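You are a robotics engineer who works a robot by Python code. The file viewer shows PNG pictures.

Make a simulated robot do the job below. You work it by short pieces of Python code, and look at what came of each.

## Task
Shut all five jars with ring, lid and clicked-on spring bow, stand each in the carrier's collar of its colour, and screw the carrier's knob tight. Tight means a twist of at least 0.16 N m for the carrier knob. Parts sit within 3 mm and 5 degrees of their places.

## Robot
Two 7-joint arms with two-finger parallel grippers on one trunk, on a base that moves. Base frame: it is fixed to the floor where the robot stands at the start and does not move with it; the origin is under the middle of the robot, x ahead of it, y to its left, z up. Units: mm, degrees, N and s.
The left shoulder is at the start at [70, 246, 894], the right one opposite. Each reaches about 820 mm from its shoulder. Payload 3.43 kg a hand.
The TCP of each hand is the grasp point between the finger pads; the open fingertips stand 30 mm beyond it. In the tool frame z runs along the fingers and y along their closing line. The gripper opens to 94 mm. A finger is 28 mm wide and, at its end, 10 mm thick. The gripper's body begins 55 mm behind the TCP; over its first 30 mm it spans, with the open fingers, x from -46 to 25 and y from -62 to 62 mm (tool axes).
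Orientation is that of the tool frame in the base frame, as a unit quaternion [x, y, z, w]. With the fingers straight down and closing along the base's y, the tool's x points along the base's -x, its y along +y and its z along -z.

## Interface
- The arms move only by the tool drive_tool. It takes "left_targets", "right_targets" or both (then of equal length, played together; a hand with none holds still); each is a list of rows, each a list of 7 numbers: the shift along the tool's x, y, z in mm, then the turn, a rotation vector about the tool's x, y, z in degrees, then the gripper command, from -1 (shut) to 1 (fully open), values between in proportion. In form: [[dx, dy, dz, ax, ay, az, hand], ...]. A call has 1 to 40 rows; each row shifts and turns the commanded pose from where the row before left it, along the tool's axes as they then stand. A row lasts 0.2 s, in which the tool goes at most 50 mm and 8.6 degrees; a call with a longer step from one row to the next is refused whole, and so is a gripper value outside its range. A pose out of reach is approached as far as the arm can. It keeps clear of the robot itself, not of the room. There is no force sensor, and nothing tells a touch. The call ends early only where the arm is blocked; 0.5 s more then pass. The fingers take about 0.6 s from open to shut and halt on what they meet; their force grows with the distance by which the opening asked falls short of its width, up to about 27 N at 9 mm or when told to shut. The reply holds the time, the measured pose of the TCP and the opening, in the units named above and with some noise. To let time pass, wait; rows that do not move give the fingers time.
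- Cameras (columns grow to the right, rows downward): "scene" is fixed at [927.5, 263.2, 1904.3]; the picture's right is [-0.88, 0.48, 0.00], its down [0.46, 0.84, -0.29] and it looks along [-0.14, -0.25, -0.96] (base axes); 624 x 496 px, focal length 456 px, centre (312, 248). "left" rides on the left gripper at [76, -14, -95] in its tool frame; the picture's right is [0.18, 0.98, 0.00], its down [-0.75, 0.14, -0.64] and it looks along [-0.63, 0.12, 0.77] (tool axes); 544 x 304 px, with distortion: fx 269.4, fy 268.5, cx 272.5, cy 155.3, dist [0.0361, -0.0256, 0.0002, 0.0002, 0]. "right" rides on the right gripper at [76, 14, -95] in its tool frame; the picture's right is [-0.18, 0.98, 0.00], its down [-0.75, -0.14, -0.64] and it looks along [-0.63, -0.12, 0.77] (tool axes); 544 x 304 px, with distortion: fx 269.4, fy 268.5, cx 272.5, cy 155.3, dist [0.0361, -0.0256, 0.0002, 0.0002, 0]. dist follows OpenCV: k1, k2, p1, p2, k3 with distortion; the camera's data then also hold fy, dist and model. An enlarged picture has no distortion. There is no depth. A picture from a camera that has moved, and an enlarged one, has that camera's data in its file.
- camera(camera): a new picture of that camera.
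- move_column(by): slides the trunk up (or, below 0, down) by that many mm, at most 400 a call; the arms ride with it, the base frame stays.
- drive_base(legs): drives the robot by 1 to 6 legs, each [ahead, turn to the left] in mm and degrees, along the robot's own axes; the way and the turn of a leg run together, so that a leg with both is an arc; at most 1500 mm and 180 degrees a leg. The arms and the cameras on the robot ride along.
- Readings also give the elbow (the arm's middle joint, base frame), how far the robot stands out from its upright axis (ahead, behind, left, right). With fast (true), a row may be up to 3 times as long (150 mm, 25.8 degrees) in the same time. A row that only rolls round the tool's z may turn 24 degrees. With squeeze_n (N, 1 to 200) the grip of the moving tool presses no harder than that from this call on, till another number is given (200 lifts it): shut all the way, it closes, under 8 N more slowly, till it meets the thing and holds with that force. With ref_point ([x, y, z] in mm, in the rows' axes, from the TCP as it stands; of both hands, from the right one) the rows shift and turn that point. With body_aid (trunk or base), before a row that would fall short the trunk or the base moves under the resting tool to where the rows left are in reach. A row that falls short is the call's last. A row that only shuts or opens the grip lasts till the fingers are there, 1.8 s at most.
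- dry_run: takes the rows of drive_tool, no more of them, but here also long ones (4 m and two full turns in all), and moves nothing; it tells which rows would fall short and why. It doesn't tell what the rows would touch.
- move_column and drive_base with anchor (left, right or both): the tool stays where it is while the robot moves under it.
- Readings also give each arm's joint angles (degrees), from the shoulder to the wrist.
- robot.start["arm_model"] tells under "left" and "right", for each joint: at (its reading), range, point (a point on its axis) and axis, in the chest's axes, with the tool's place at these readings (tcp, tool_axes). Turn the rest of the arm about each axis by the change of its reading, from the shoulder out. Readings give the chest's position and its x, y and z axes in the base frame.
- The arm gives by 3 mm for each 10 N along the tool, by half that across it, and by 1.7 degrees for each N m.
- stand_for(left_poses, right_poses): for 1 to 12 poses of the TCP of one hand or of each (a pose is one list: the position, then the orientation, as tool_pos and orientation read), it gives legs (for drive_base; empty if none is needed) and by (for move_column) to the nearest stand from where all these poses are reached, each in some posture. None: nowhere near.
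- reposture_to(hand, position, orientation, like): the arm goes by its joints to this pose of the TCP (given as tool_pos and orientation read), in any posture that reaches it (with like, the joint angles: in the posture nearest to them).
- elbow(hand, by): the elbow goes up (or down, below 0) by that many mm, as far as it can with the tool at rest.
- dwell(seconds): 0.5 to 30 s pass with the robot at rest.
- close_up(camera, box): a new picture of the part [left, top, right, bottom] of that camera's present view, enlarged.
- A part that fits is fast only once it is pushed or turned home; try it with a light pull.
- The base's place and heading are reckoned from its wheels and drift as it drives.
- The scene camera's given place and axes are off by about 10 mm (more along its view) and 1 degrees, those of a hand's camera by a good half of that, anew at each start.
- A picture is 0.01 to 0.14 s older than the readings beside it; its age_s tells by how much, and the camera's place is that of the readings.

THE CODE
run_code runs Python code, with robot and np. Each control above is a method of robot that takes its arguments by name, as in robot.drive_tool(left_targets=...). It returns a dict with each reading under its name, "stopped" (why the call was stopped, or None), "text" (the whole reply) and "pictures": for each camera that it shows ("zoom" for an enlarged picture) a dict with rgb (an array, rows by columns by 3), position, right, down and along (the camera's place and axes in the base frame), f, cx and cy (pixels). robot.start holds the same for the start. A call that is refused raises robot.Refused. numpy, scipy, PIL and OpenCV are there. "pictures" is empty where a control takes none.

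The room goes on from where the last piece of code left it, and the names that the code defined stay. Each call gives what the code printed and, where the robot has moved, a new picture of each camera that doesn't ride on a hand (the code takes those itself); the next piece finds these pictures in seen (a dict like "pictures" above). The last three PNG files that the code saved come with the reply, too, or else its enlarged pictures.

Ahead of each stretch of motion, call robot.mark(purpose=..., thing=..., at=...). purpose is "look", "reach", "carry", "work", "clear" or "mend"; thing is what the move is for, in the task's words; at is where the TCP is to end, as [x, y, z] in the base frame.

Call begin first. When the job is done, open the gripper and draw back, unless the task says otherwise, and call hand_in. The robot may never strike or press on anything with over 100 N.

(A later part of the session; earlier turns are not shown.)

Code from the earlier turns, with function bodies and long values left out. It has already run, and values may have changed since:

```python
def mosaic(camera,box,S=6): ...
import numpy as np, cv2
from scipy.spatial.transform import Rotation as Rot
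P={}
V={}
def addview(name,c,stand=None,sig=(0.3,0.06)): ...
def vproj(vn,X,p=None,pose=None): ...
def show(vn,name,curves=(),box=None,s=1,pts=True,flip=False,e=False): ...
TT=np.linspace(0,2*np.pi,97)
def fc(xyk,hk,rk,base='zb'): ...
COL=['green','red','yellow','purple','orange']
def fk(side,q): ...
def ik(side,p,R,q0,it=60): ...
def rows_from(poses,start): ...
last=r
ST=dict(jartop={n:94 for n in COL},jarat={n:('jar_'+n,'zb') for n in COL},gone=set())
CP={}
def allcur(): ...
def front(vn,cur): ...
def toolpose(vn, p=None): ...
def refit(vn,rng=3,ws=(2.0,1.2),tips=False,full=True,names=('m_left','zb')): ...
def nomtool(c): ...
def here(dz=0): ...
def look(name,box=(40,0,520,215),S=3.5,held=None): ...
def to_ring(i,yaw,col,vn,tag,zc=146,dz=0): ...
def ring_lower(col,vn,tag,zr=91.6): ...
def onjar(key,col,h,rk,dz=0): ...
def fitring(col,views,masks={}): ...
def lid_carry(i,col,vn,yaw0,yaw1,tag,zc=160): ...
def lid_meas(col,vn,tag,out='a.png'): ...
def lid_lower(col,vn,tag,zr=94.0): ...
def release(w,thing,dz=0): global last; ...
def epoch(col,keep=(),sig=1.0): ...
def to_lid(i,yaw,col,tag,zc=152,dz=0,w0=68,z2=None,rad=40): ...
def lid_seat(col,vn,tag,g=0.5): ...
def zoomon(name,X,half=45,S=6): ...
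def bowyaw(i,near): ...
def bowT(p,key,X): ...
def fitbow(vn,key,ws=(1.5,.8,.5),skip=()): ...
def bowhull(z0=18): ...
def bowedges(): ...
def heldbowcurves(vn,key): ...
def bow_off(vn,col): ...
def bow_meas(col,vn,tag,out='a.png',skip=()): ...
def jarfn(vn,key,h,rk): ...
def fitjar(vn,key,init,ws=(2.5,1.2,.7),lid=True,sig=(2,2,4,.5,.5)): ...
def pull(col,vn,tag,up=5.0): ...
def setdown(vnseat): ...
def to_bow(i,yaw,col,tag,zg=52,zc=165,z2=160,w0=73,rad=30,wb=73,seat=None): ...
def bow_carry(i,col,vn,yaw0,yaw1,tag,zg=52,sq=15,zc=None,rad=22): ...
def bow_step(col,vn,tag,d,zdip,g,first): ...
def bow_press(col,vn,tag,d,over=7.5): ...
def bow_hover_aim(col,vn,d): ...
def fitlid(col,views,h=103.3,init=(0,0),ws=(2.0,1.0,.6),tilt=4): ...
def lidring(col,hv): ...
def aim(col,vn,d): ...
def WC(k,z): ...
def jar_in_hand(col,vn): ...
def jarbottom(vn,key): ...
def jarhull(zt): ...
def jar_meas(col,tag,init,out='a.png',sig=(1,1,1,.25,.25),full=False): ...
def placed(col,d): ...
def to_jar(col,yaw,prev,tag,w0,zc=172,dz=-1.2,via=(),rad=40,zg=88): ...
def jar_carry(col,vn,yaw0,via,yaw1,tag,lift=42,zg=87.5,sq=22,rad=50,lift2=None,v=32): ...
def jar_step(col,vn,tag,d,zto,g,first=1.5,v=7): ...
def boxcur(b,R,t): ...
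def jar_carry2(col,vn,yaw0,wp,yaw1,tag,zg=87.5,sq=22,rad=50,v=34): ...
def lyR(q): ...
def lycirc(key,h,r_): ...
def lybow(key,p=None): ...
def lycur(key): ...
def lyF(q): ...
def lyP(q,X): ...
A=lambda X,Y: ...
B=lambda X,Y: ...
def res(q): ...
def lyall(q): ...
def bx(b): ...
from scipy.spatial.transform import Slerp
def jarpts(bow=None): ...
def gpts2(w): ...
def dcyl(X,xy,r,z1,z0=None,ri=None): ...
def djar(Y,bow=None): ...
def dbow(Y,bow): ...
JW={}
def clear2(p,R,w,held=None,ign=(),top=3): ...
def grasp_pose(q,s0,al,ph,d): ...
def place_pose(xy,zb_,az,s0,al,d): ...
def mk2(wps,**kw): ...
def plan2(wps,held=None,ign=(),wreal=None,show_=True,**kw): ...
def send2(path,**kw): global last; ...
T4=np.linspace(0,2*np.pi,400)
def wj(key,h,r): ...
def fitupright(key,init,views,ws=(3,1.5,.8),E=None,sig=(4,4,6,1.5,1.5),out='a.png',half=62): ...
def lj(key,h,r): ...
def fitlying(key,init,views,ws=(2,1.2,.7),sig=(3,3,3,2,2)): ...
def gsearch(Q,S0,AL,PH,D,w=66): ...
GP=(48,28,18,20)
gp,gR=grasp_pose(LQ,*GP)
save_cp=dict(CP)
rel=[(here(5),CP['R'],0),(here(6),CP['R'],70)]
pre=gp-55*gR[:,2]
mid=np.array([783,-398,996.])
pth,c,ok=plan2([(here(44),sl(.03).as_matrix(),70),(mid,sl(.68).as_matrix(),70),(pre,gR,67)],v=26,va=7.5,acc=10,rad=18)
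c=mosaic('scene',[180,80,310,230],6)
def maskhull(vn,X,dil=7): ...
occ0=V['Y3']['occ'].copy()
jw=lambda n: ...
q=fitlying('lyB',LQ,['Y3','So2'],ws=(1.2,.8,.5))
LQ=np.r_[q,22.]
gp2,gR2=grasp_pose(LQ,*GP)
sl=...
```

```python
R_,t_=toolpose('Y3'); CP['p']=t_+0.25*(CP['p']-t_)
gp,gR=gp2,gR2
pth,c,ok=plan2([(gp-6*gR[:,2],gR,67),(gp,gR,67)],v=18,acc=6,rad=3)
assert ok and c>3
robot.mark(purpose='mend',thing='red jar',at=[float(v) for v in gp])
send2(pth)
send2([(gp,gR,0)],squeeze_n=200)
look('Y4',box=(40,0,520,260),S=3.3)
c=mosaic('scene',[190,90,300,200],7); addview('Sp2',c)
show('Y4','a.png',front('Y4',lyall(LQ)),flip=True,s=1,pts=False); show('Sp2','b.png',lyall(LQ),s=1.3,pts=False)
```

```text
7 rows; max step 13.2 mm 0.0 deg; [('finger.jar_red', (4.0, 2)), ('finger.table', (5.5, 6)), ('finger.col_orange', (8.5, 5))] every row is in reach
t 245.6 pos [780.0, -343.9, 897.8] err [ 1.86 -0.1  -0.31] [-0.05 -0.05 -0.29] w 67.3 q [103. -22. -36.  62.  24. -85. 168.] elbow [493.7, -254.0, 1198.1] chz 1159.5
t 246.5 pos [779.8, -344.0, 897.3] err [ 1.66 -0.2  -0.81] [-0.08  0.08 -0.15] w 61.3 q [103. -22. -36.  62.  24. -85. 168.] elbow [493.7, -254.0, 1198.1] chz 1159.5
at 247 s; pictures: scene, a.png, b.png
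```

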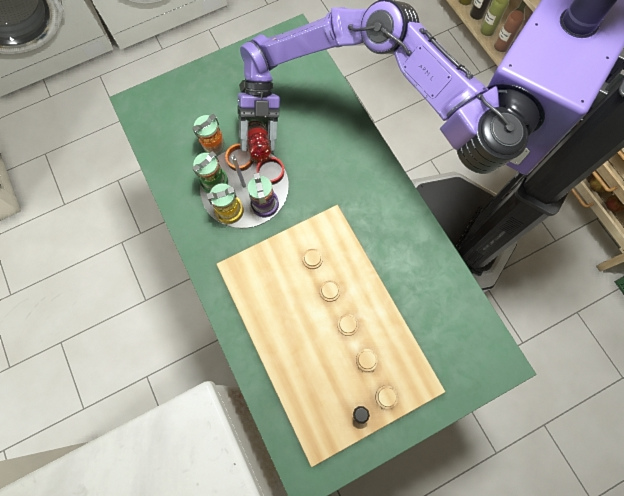

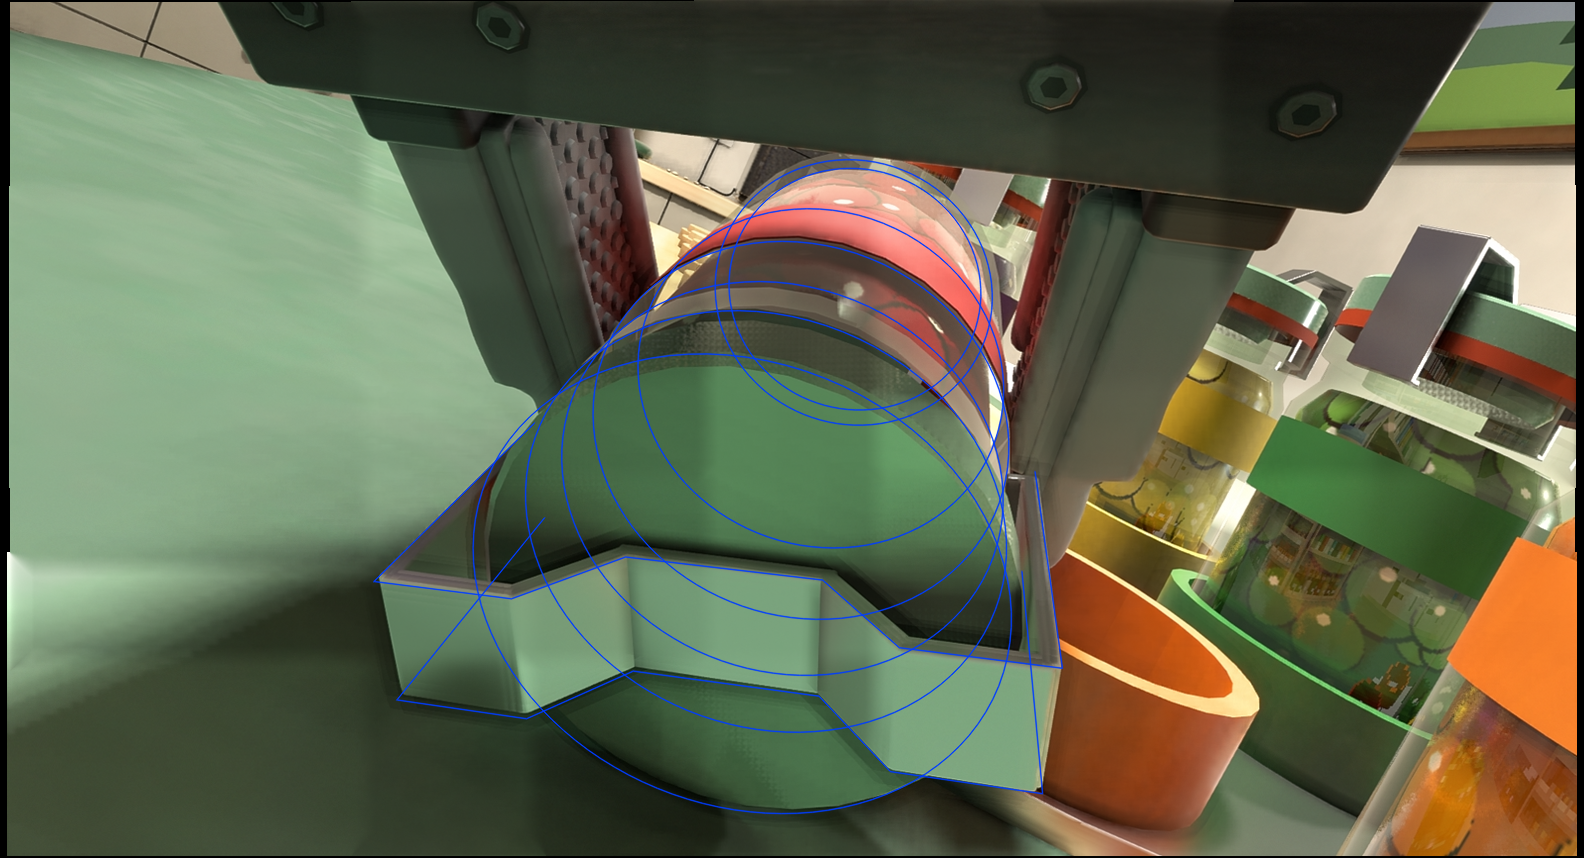

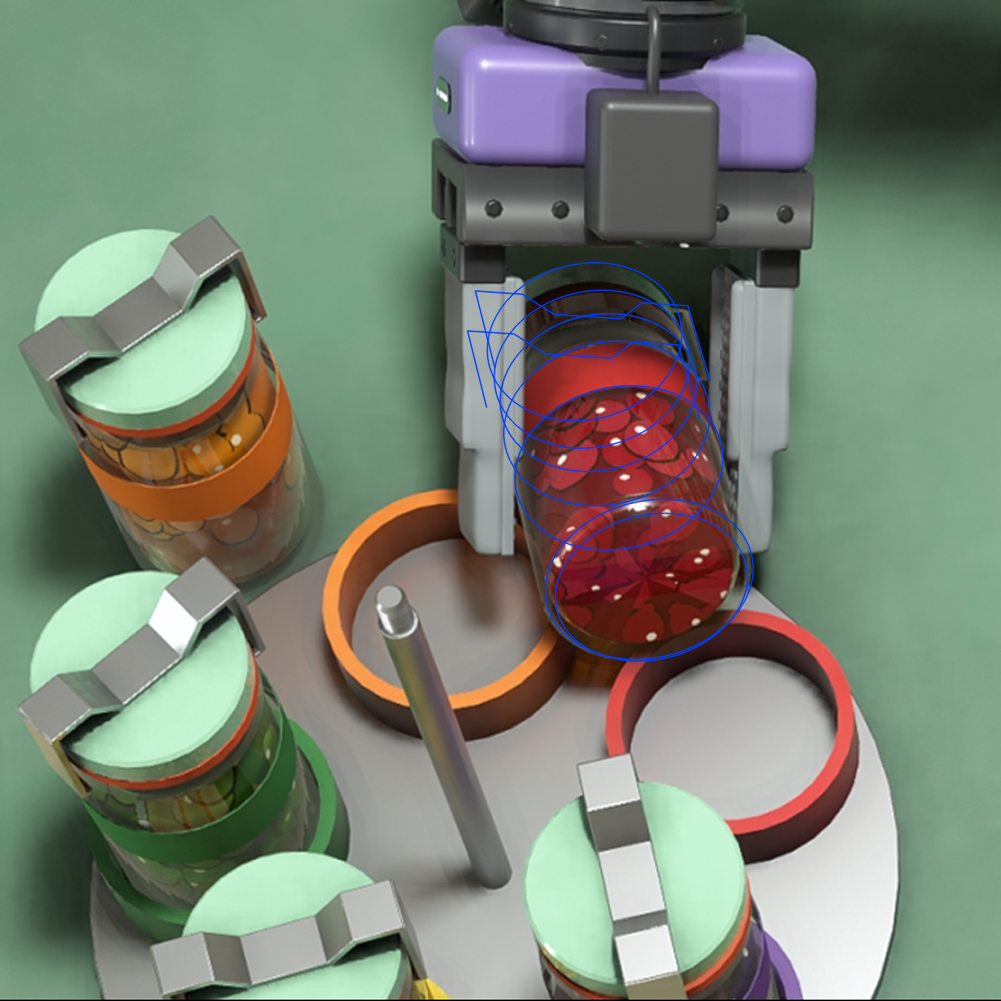

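```python
occ0=V['Y4']['occ'].copy()
V['Y4']['occ']=(occ0>0)|maskhull('Y4',jw('red'))|maskhull('Y4',jw('orange'))
refit('Y4',full=False,names=()); V['Y4']['occ']=occ0
q=fitlying('lyC',LQ,['Y4','Sp2'],ws=(1.2,.8,.5))
R,t=toolpose('Y4'); print(t,gp); Q=np.r_[q,22]
print('bottom in tool',R.T@(q[:3]-t),'axis in tool',R.T@lyF(Q)[:,2])
for s_ in(1,-1): print('leg end corners in tool',(lyP(Q,[(s_*31.2,7,80),(s_*31.2,-7,80)])-t)@R)
pads=[t+np.array([[14,s_*30.6,-50],[14,s_*30.6,30],[-14,s_*30.6,30],[-14,s_*30.6,-50]])@R.T for s_ in(1,-1)]
c=mosaic('scene',[234,116,282,158],14); addview('Sp3',c); P['v_Sp3'][:]=P['v_Sp2']
show('Sp3','a.png',[],s=2,pts=False,e=True); show('Sp3','b.png',pads+lyall(Q)[-2:],s=2,pts=False,e=True)
show('Y4','c.png',pads,box=(400,200,1200,720),flip=True,s=2,pts=False,e=True)
```

```text
Y4 coarse [3. 3. 0.] n 75 med 0.24 p90 3.35 v [ 0.08 -0.27 -0.77  0.    0.03 -0.01] []
lyC [ 792.85 -292.97  905.69 -102.8   -17.13] sd [0.13 0.06 0.07 0.1  0.05] {('Sp2', 0): (24, 0.79), ('Sp2', 1): (23, 1.48), ('Sp2', 2): (14, 0.64), ('Sp2', 3): (22, 1.0), ('Sp2', 4): (18, 0.78), ('Y4', 0): (23, 0.47), ('Y4', 1): (20, 0.88), ('Y4', 2): (9, 0.43), ('Y4', 3): (14, 0.39), ('Y4', 4): (20, 1.67)}
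[ 778.56 -344.44  897.17] [ 778.14 -343.8   898.11]
bottom in tool [-43.89   0.51  31.61] axis in tool [ 0.89 -0.01 -0.46]
leg end corners in tool [[ 22.81 -30.98 -12.9 ]
 [ 29.21 -31.89  -0.48]]
leg end corners in tool [[25.23 31.28 -9.6 ]
 [31.62 30.38  2.83]]
Traceback (most recent call last):
  File "code108", line 9, in <module>
    c=mosaic('scene',[234,116,282,158],14); addview('Sp3',c); P['v_Sp3'][:]=P['v_Sp2']
                                                                            ~^^^^^^^^^
KeyError: 'v_Sp2'
at 247 s; pictures: 1710_zoom.png, 1711_zoom.png, 1712_zoom.png
```

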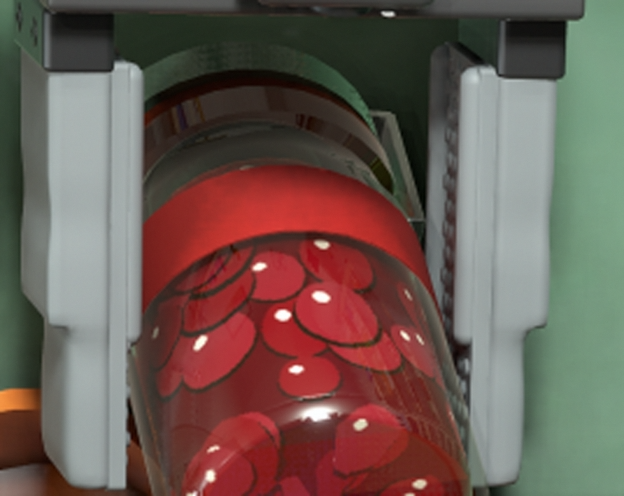

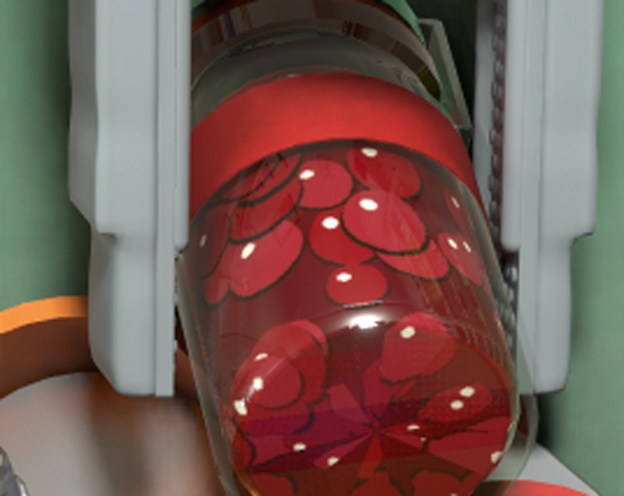

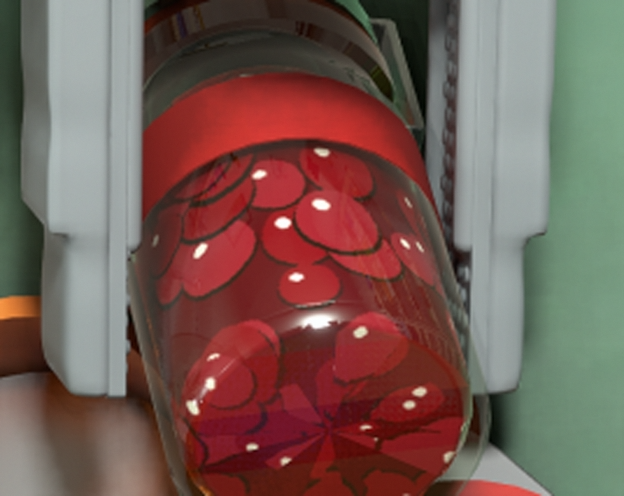

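```python
show('Sp3','a.png',[],s=2,pts=False,e=True); show('Sp3','b.png',pads+lyall(Q)[-2:],s=2,pts=False,e=True)
show('Y4','c.png',pads,box=(400,200,1200,720),flip=True,s=2,pts=False,e=True)
```

```text
at 247 s; pictures: a.png, b.png, c.png
```

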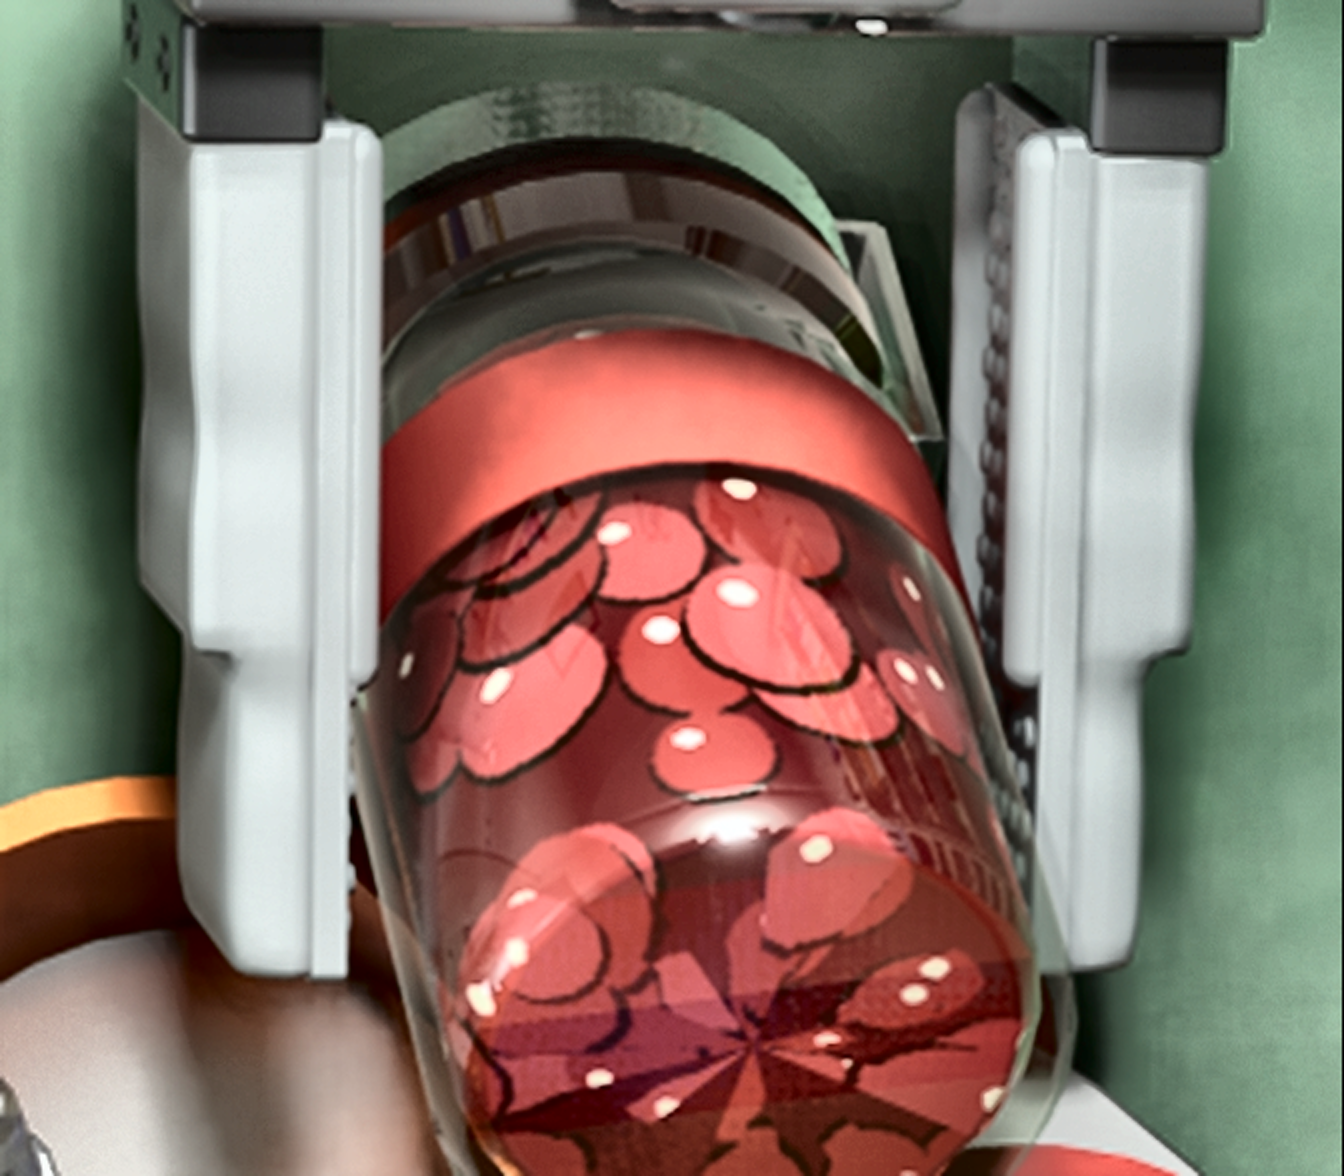

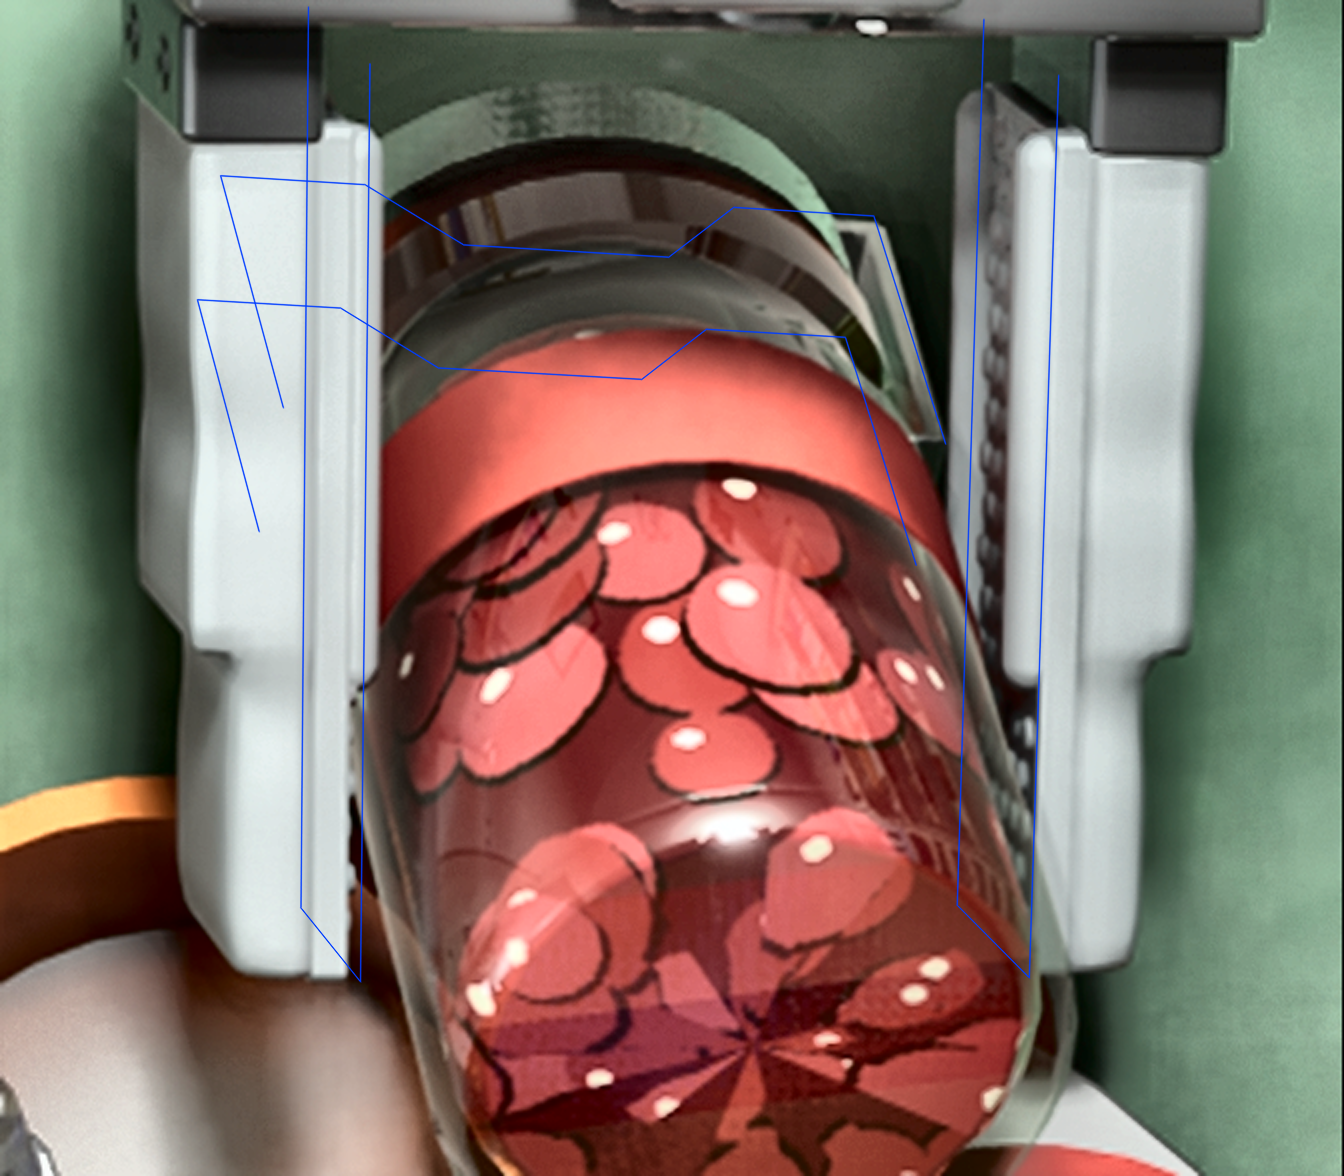

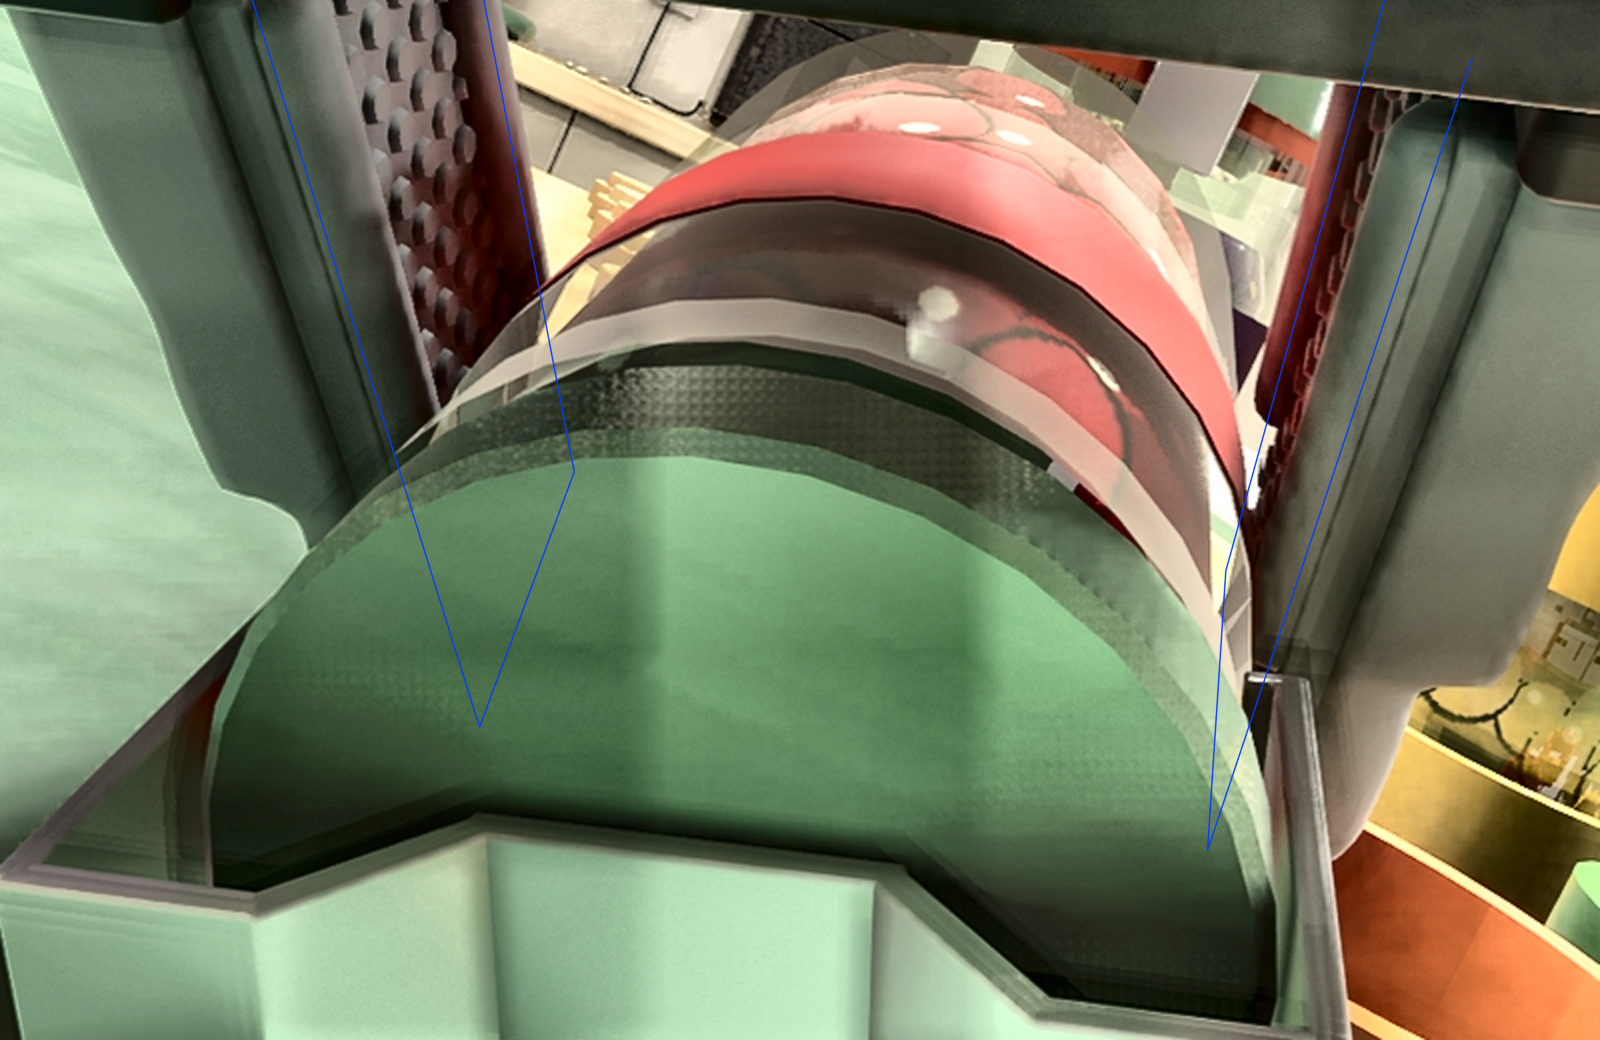

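```python
def inhand(vn,q):
    R,t=toolpose(vn); return R.T@(q[:3]-t),R.T@lyF(np.r_[q[:5],22.])
hb,hF=inhand('Y4',P['lyC']); print(hb,hF)
heldR=hb+jarpts(0)@hF.T
JW.pop('red',None)
pth,c,ok=plan2([(here(20)+[-3,0,0],gR,0)],held=heldR,wreal=61.3,v=10,acc=4)
robot.mark(purpose='mend',thing='red jar',at=[float(v) for v in place_pose(P['col_red'],854.6,-43,48,28,20)[0]])
send2(pth)
look('Y5',box=(40,0,520,260),S=3.3)
R,t=toolpose('Y5'); 
def heldcur(vn,hb,hF):
    R,t=toolpose(vn); Z=np.r_[0,0,0,-90,0,0.]; F0=lyF(Z)
    return [t+(hb+(X@F0)@hF.T)@R.T for X in lyall(Z)]
c=mosaic('scene',[215,90,300,190],8); addview('Sq',c)
show('Y5','a.png',heldcur('Y5',hb,hF),flip=True,s=1,pts=False); show('Sq','b.png',heldcur('Y5',hb,hF),s=1.3,pts=False)
```

```text
[-43.89   0.51  31.61] [[-0.04 -0.46  0.89]
 [-1.    0.06 -0.01]
 [-0.05 -0.89 -0.46]]
5 rows; max step 5.9 mm 0.0 deg; [('held.table', (0.9, 0)), ('held.col_orange', (2.1, 0)), ('held.col_red', (19.7, 4))] every row is in reach
t 247.9 pos [777.7, -344.2, 918.4] err [ 2.56 -0.4   0.29] [ 0.08  0.02 -0.05] w 61.3 q [106. -23. -36.  64.  24. -86. 167.] elbow [490.8, -253.0, 1210.9] chz 1159.5
at 248 s; pictures: scene, a.png, b.png
```

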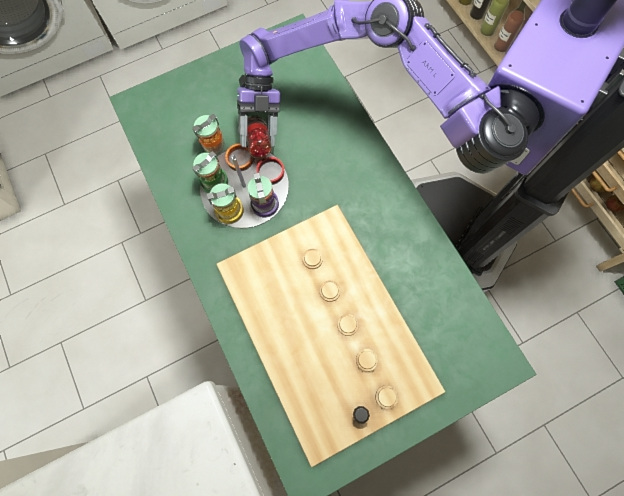

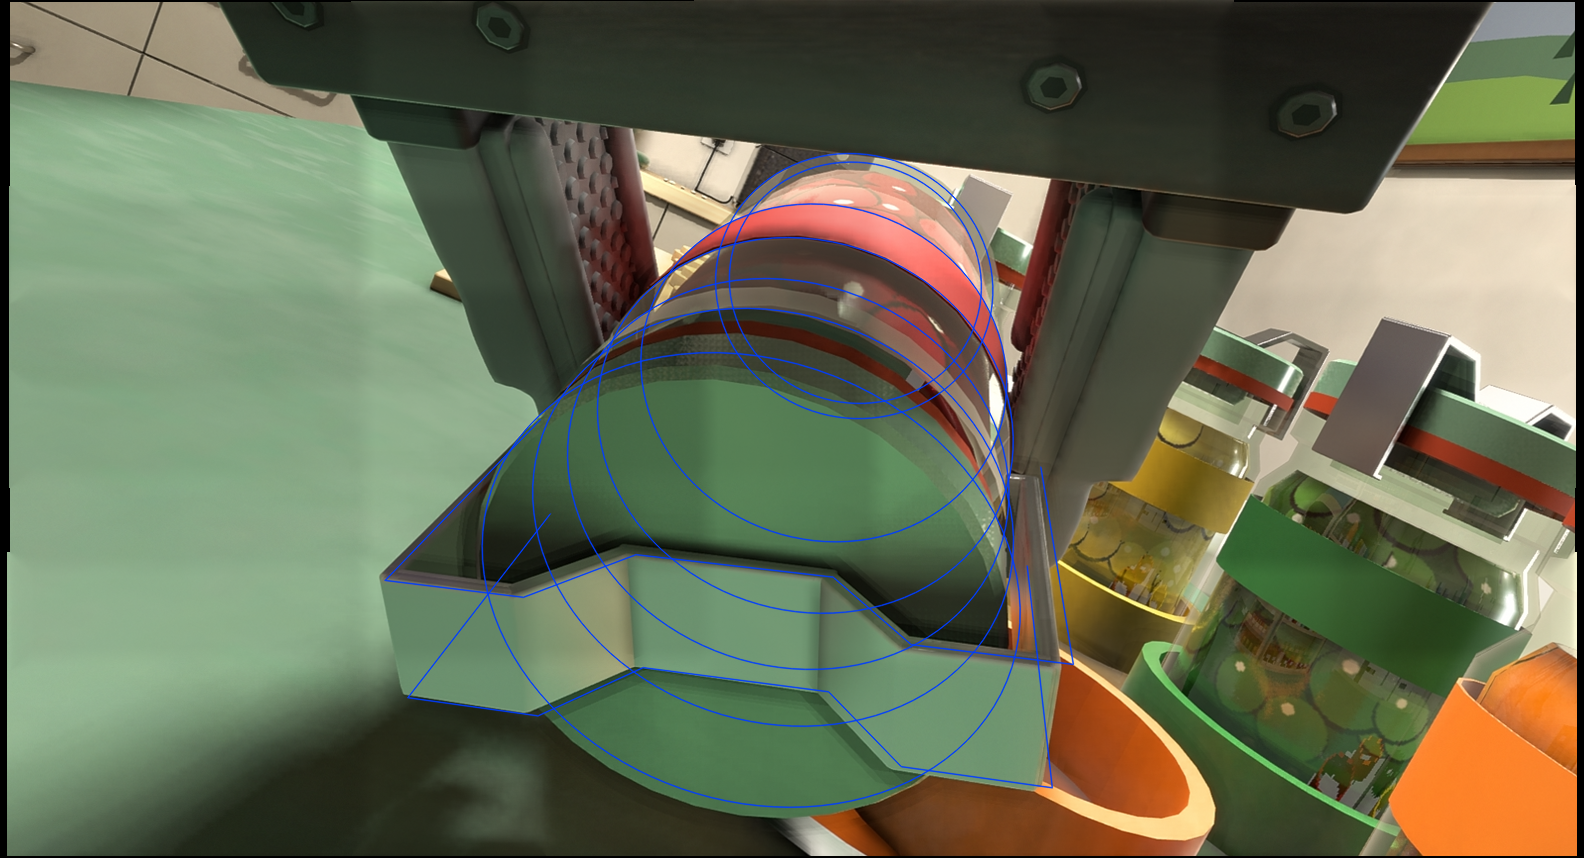

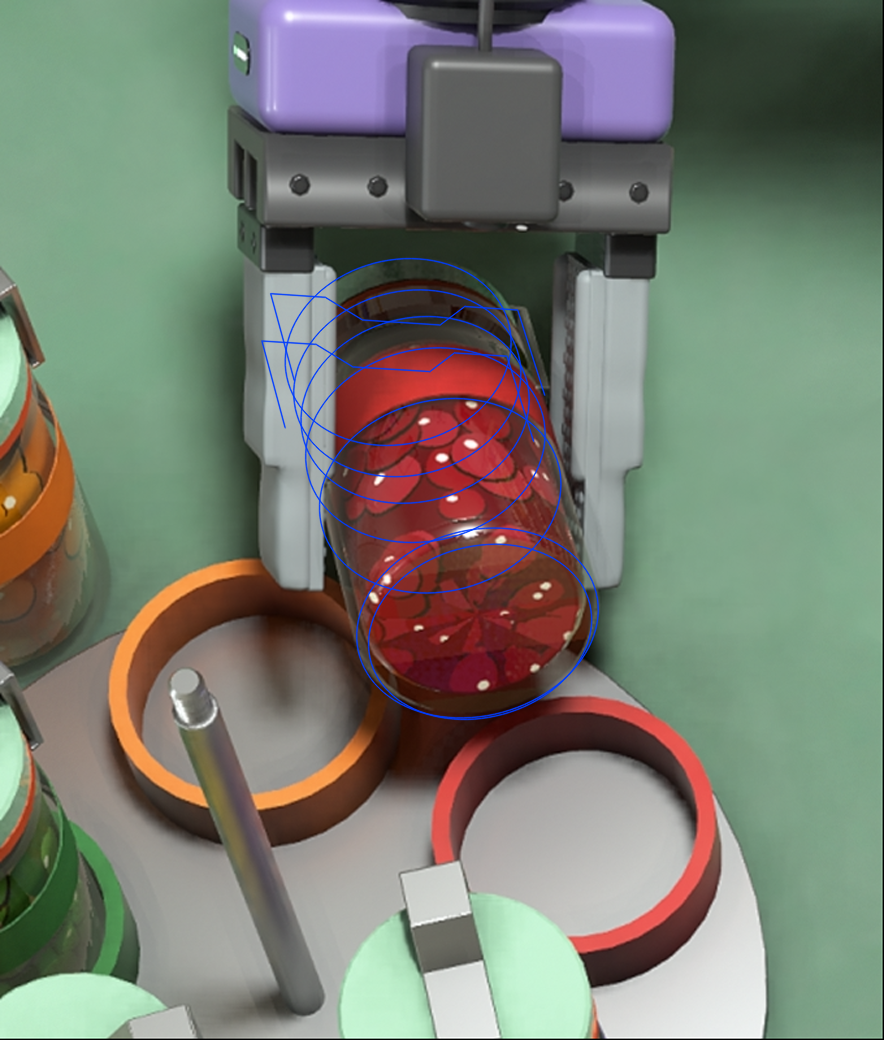

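```python
def upright_pose(hb,ax,bottom,az):
    a=ax/np.linalg.norm(ax); h=np.array([0,0,1.])-a*a[2]; h/=np.linalg.norm(h)
    H=np.array([np.cos(np.radians(az)),np.sin(np.radians(az)),0]); Z=np.array([0,0,1.])
    R=np.stack([H,np.cross(Z,H),Z],1)@np.stack([h,np.cross(a,h),a],1).T
    return np.array(bottom)-R@hb,R
pp,Rp=upright_pose(hb,hF[:,2],np.r_[P['col_red'],881.],-43)
sl=Slerp([0,1],Rot.from_matrix(np.array([CP['R'],Rp])))
wps=[(np.array([768,-322,962.]),sl(.22).as_matrix(),0),(np.array([768,-275,975.]),sl(.68).as_matrix(),0),(pp+[-2,0,16],sl(.985).as_matrix(),0),(pp,Rp,0)]
pth,c,ok=plan2(wps,held=heldR,wreal=61.3,v=20,va=6,acc=7,rad=15)
for p,R,w in pth: print(p,clear2(p,R,61.3,heldR,top=3))
```

```text
23 rows; max step 11.9 mm 5.9 deg; [('held.col_red', (7.4, 22)), ('finger.jar_purple', (10.6, 22)), ('held.col_orange', (17.9, 0)), ('held.jar_purple', (32.9, 15)), ('finger.col_red', (43.2, 3))] every row is in reach
[ 774.76 -342.64  920.45] [(18.9, 'held.col_orange'), (20.9, 'held.col_red'), (22.8, 'held.table')]
[ 773.78 -339.67  926.42] [(24.2, 'held.col_orange'), (24.4, 'held.col_red'), (30.9, 'held.table')]
[ 772.24 -334.96  935.92] [(30.4, 'held.col_red'), (33.1, 'held.col_orange'), (37.0, 'finger.col_red')]
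[ 770.53 -329.74  946.42] [(37.5, 'held.col_red'), (43.2, 'finger.col_red'), (43.3, 'held.col_orange')]
[ 768.87 -324.51  956.7 ] [(44.4, 'held.col_red'), (50.0, 'finger.col_red'), (53.5, 'held.col_orange')]
[ 768.03 -319.21  962.6 ] [(46.4, 'held.col_red'), (53.3, 'finger.col_red'), (53.9, 'finger.post')]
[ 768.   -313.83  964.26] [(44.0, 'held.col_red'), (51.0, 'finger.post'), (51.8, 'held.jar_purple')]
[ 768.   -308.45  965.75] [(41.8, 'held.col_red'), (48.1, 'held.jar_purple'), (48.7, 'finger.post')]
[ 768.   -303.07  967.24] [(40.0, 'held.col_red'), (45.0, 'held.jar_purple'), (47.0, 'finger.post')]
[ 768.   -297.69  968.72] [(38.7, 'held.col_red'), (42.3, 'held.jar_purple'), (46.0, 'finger.post')]
[ 768.   -292.31  970.21] [(38.0, 'held.col_red'), (40.0, 'held.jar_purple'), (45.1, 'finger.post')]
[ 768.   -286.93  971.7 ] [(37.8, 'held.col_red'), (37.9, 'held.jar_purple'), (43.8, 'finger.post')]
[ 768.   -281.55  973.19] [(36.1, 'held.jar_purple'), (37.8, 'held.col_red'), (41.4, 'finger.jar_purple')]
[ 768.21 -276.4   974.12] [(34.5, 'held.jar_purple'), (36.9, 'finger.jar_purple'), (37.9, 'held.col_red')]
[ 769.73 -272.65  971.69] [(32.8, 'finger.jar_purple'), (33.3, 'held.jar_purple'), (35.5, 'held.col_red')]
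[ 771.93 -269.66  967.46] [(28.2, 'finger.jar_purple'), (31.8, 'held.col_red'), (33.1, 'held.jar_purple')]
[ 774.14 -266.66  963.23] [(22.7, 'finger.jar_purple'), (28.7, 'held.col_red'), (32.1, 'finger.post')]
[ 776.34 -263.66  959.  ] [(19.4, 'finger.jar_purple'), (26.1, 'held.col_red'), (30.2, 'finger.post')]
[ 778.47 -260.77  954.91] [(16.4, 'finger.jar_purple'), (23.9, 'held.col_red'), (28.9, 'finger.post')]
[ 780.19 -258.48  951.46] [(13.5, 'finger.jar_purple'), (22.3, 'held.col_red'), (28.3, 'finger.post')]
[ 781.51 -257.66  944.5 ] [(11.7, 'finger.jar_purple'), (16.4, 'held.col_red'), (27.6, 'finger.post')]
[ 782.4  -257.64  937.51] [(10.0, 'held.col_red'), (10.9, 'finger.jar_purple'), (24.6, 'body.jar_purple')]
[ 782.78 -257.64  934.5 ] [(7.4, 'held.col_red'), (10.6, 'finger.jar_purple'), (23.3, 'body.jar_purple')]
at 248 s; pictures: scene
```

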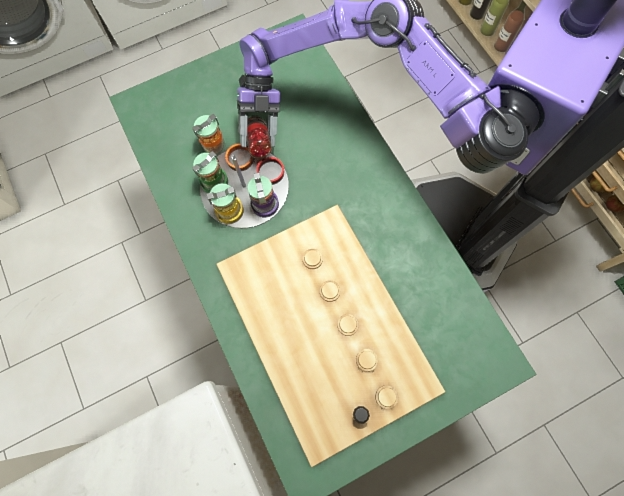

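```python
wps=[(np.array([766,-322,962.]),sl(.22).as_matrix(),0),(np.array([764,-280,975.]),sl(.68).as_matrix(),0),(pp+[-6,-5,16],sl(.985).as_matrix(),0),(pp,Rp,0)]
pth,c,ok=plan2(wps,held=heldR,wreal=61.3,v=20,va=6,acc=7,rad=15); assert ok and c>6
send2(pth)
look('Y6',box=(40,0,520,260),S=3.3)
c=mosaic('scene',[225,125,325,225],8); addview('Sr2',c)
cols=[fc('col_'+n,'h_col',r_,'zc')(P,TT) for n in COL for r_ in('r_col','ri_col')]
show('Y6','a.png',front('Y6',heldcur('Y6',hb,hF)+cols),flip=True,s=1,pts=False); show('Sr2','b.png',heldcur('Y6',hb,hF)+cols,s=1.3,pts=False)
```

```text
23 rows; max step 12.0 mm 5.9 deg; [('held.col_red', (7.4, 22)), ('finger.jar_purple', (10.6, 22)), ('held.col_orange', (18.0, 0)), ('held.jar_purple', (40.1, 14)), ('finger.col_red', (43.9, 3))] every row is in reach
t 253.3 pos [784.5, -258.0, 934.8] err [ 1.72 -0.36  0.3 ] [ 0.33 -0.13 -0.15] w 61.3 q [143.  27. -15. 133. -22.  68. 148.] elbow [655.0, -60.3, 1343.7] chz 1160.6
at 253 s; pictures: scene, a.png, b.png
```

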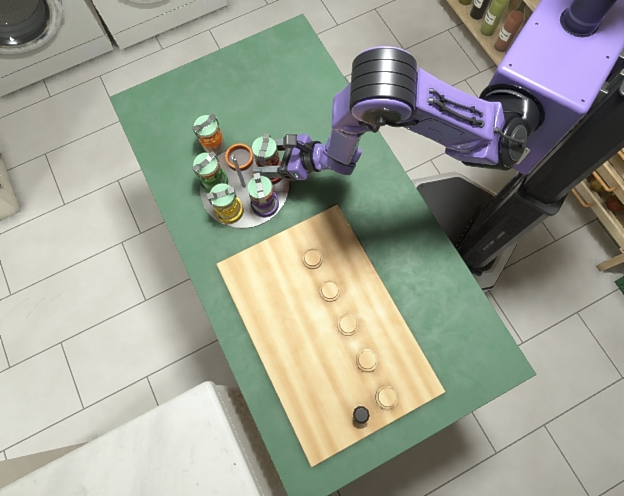

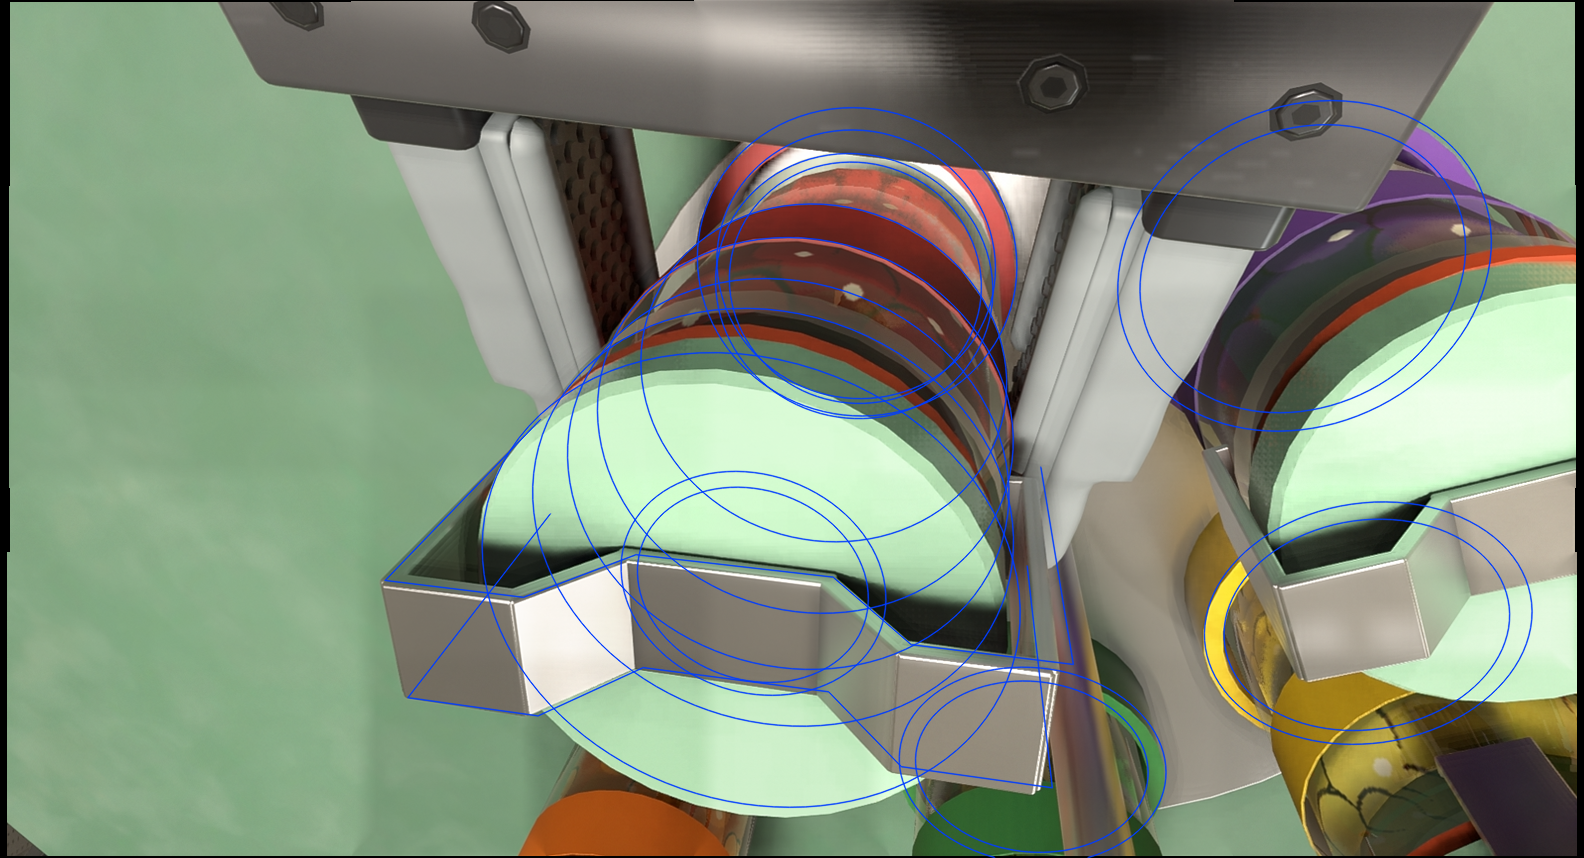

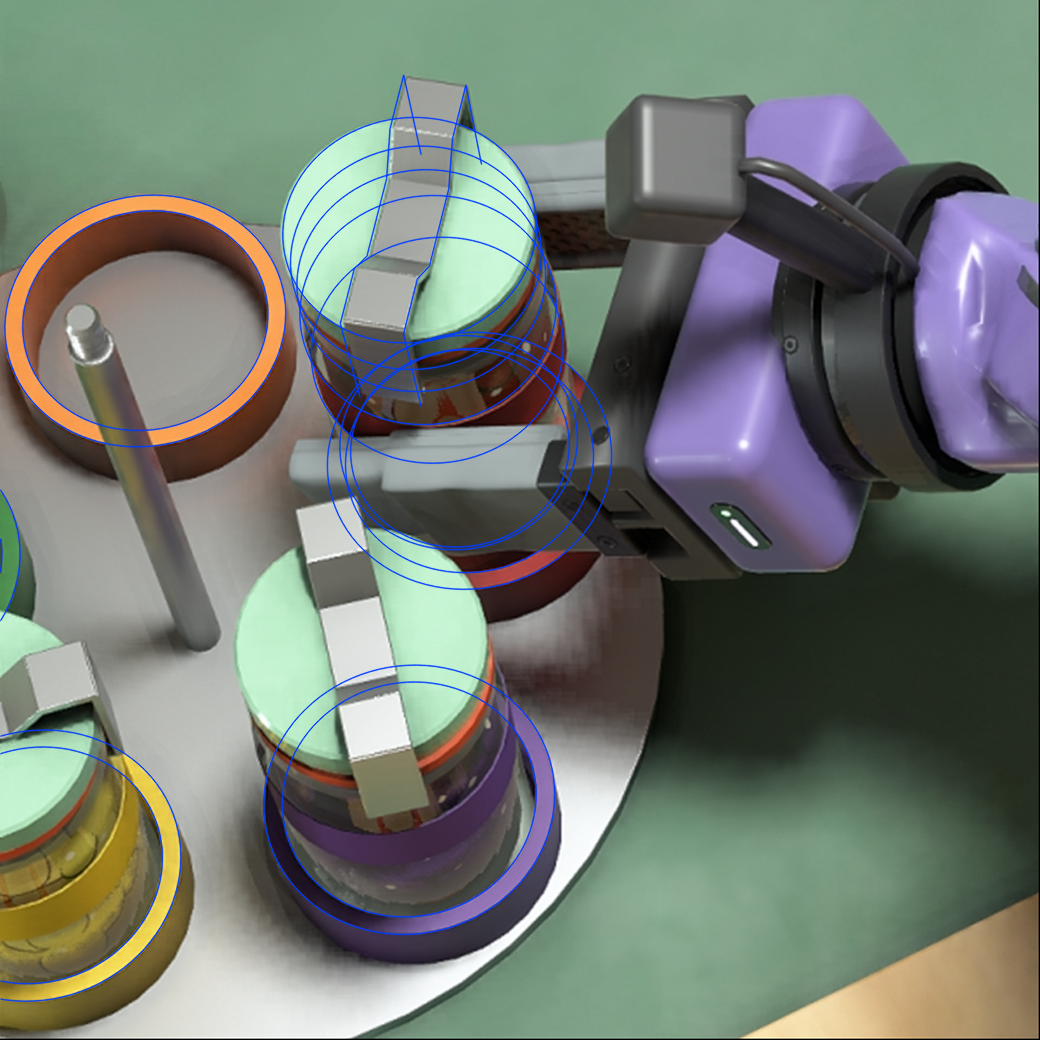

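```python
def refit_held(vn,X):
    occ0=V[vn]['occ'].copy(); V[vn]['occ']=(occ0>0)|maskhull(vn,X)
    if 'orange' in JW: V[vn]['occ']|=maskhull(vn,jw('orange'))
    refit(vn,rng=1.5,ws=(1.5,1.0),full=False,names=()); V[vn]['occ']=occ0
R,t=toolpose('Y6'); refit_held('Y6',t+heldR@R.T)
R,t=toolpose('Y6'); b=t+R@hb; a=R@hF[:,2]
print('by the hand: bottom-collar',b-WC('col_red',0),'axis',a*57.3,'tool-cmd',t-CP['p'])
init=np.r_[b+60*a-[0,0,60],-a[1]*57.3,a[0]*57.3]
cur=fitupright('rW',init,['Y6','Sr2'],ws=(1.2,.8,.5),E=[(48.5,29.1,'near'),(67.2,29.1,'near'),(1.5,27.6,'near')],sig=(1.5,1.5,1.5,.7,.7),half=55)
bot=wj('rW',0,0)(P,[0.])[0]; print('by the fit',bot-WC('col_red',0))
show('Y6','a.png',front('Y6',cur+[wj('rW',3,28.6)(P,T4)]+cols),box=(480,480,960,760),flip=True,s=3,pts=False,e=True)
show('Y6','b.png',[],box=(480,480,960,760),flip=True,s=3,pts=False,e=True)
```

```text
Y6 coarse [ 1.5 -1.   0. ] n 37 med 0.19 p90 2.01 v [-0.67  0.79 -0.65  0.03  0.04  0.  ] []
by the hand: bottom-collar [ 0.8   0.61 26.37] axis [-0.08 -0.12 57.3 ] tool-cmd [ 0.73  0.51 -0.04]
rW [ 789.07 -262.94  880.73   -0.04    0.61] sd [0.05 0.09 0.31 0.08 0.09] {('Sr2', 0): (9, 0.52), ('Sr2', 1): (25, 0.2), ('Sr2', 2): (11, 1.28), ('Y6', 0): (24, 1.1), ('Y6', 1): (20, 0.32), ('Y6', 2): (24, 0.64)}
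by the fit [-0.18  0.12 26.14]
at 253 s; pictures: a.png, b.png
```

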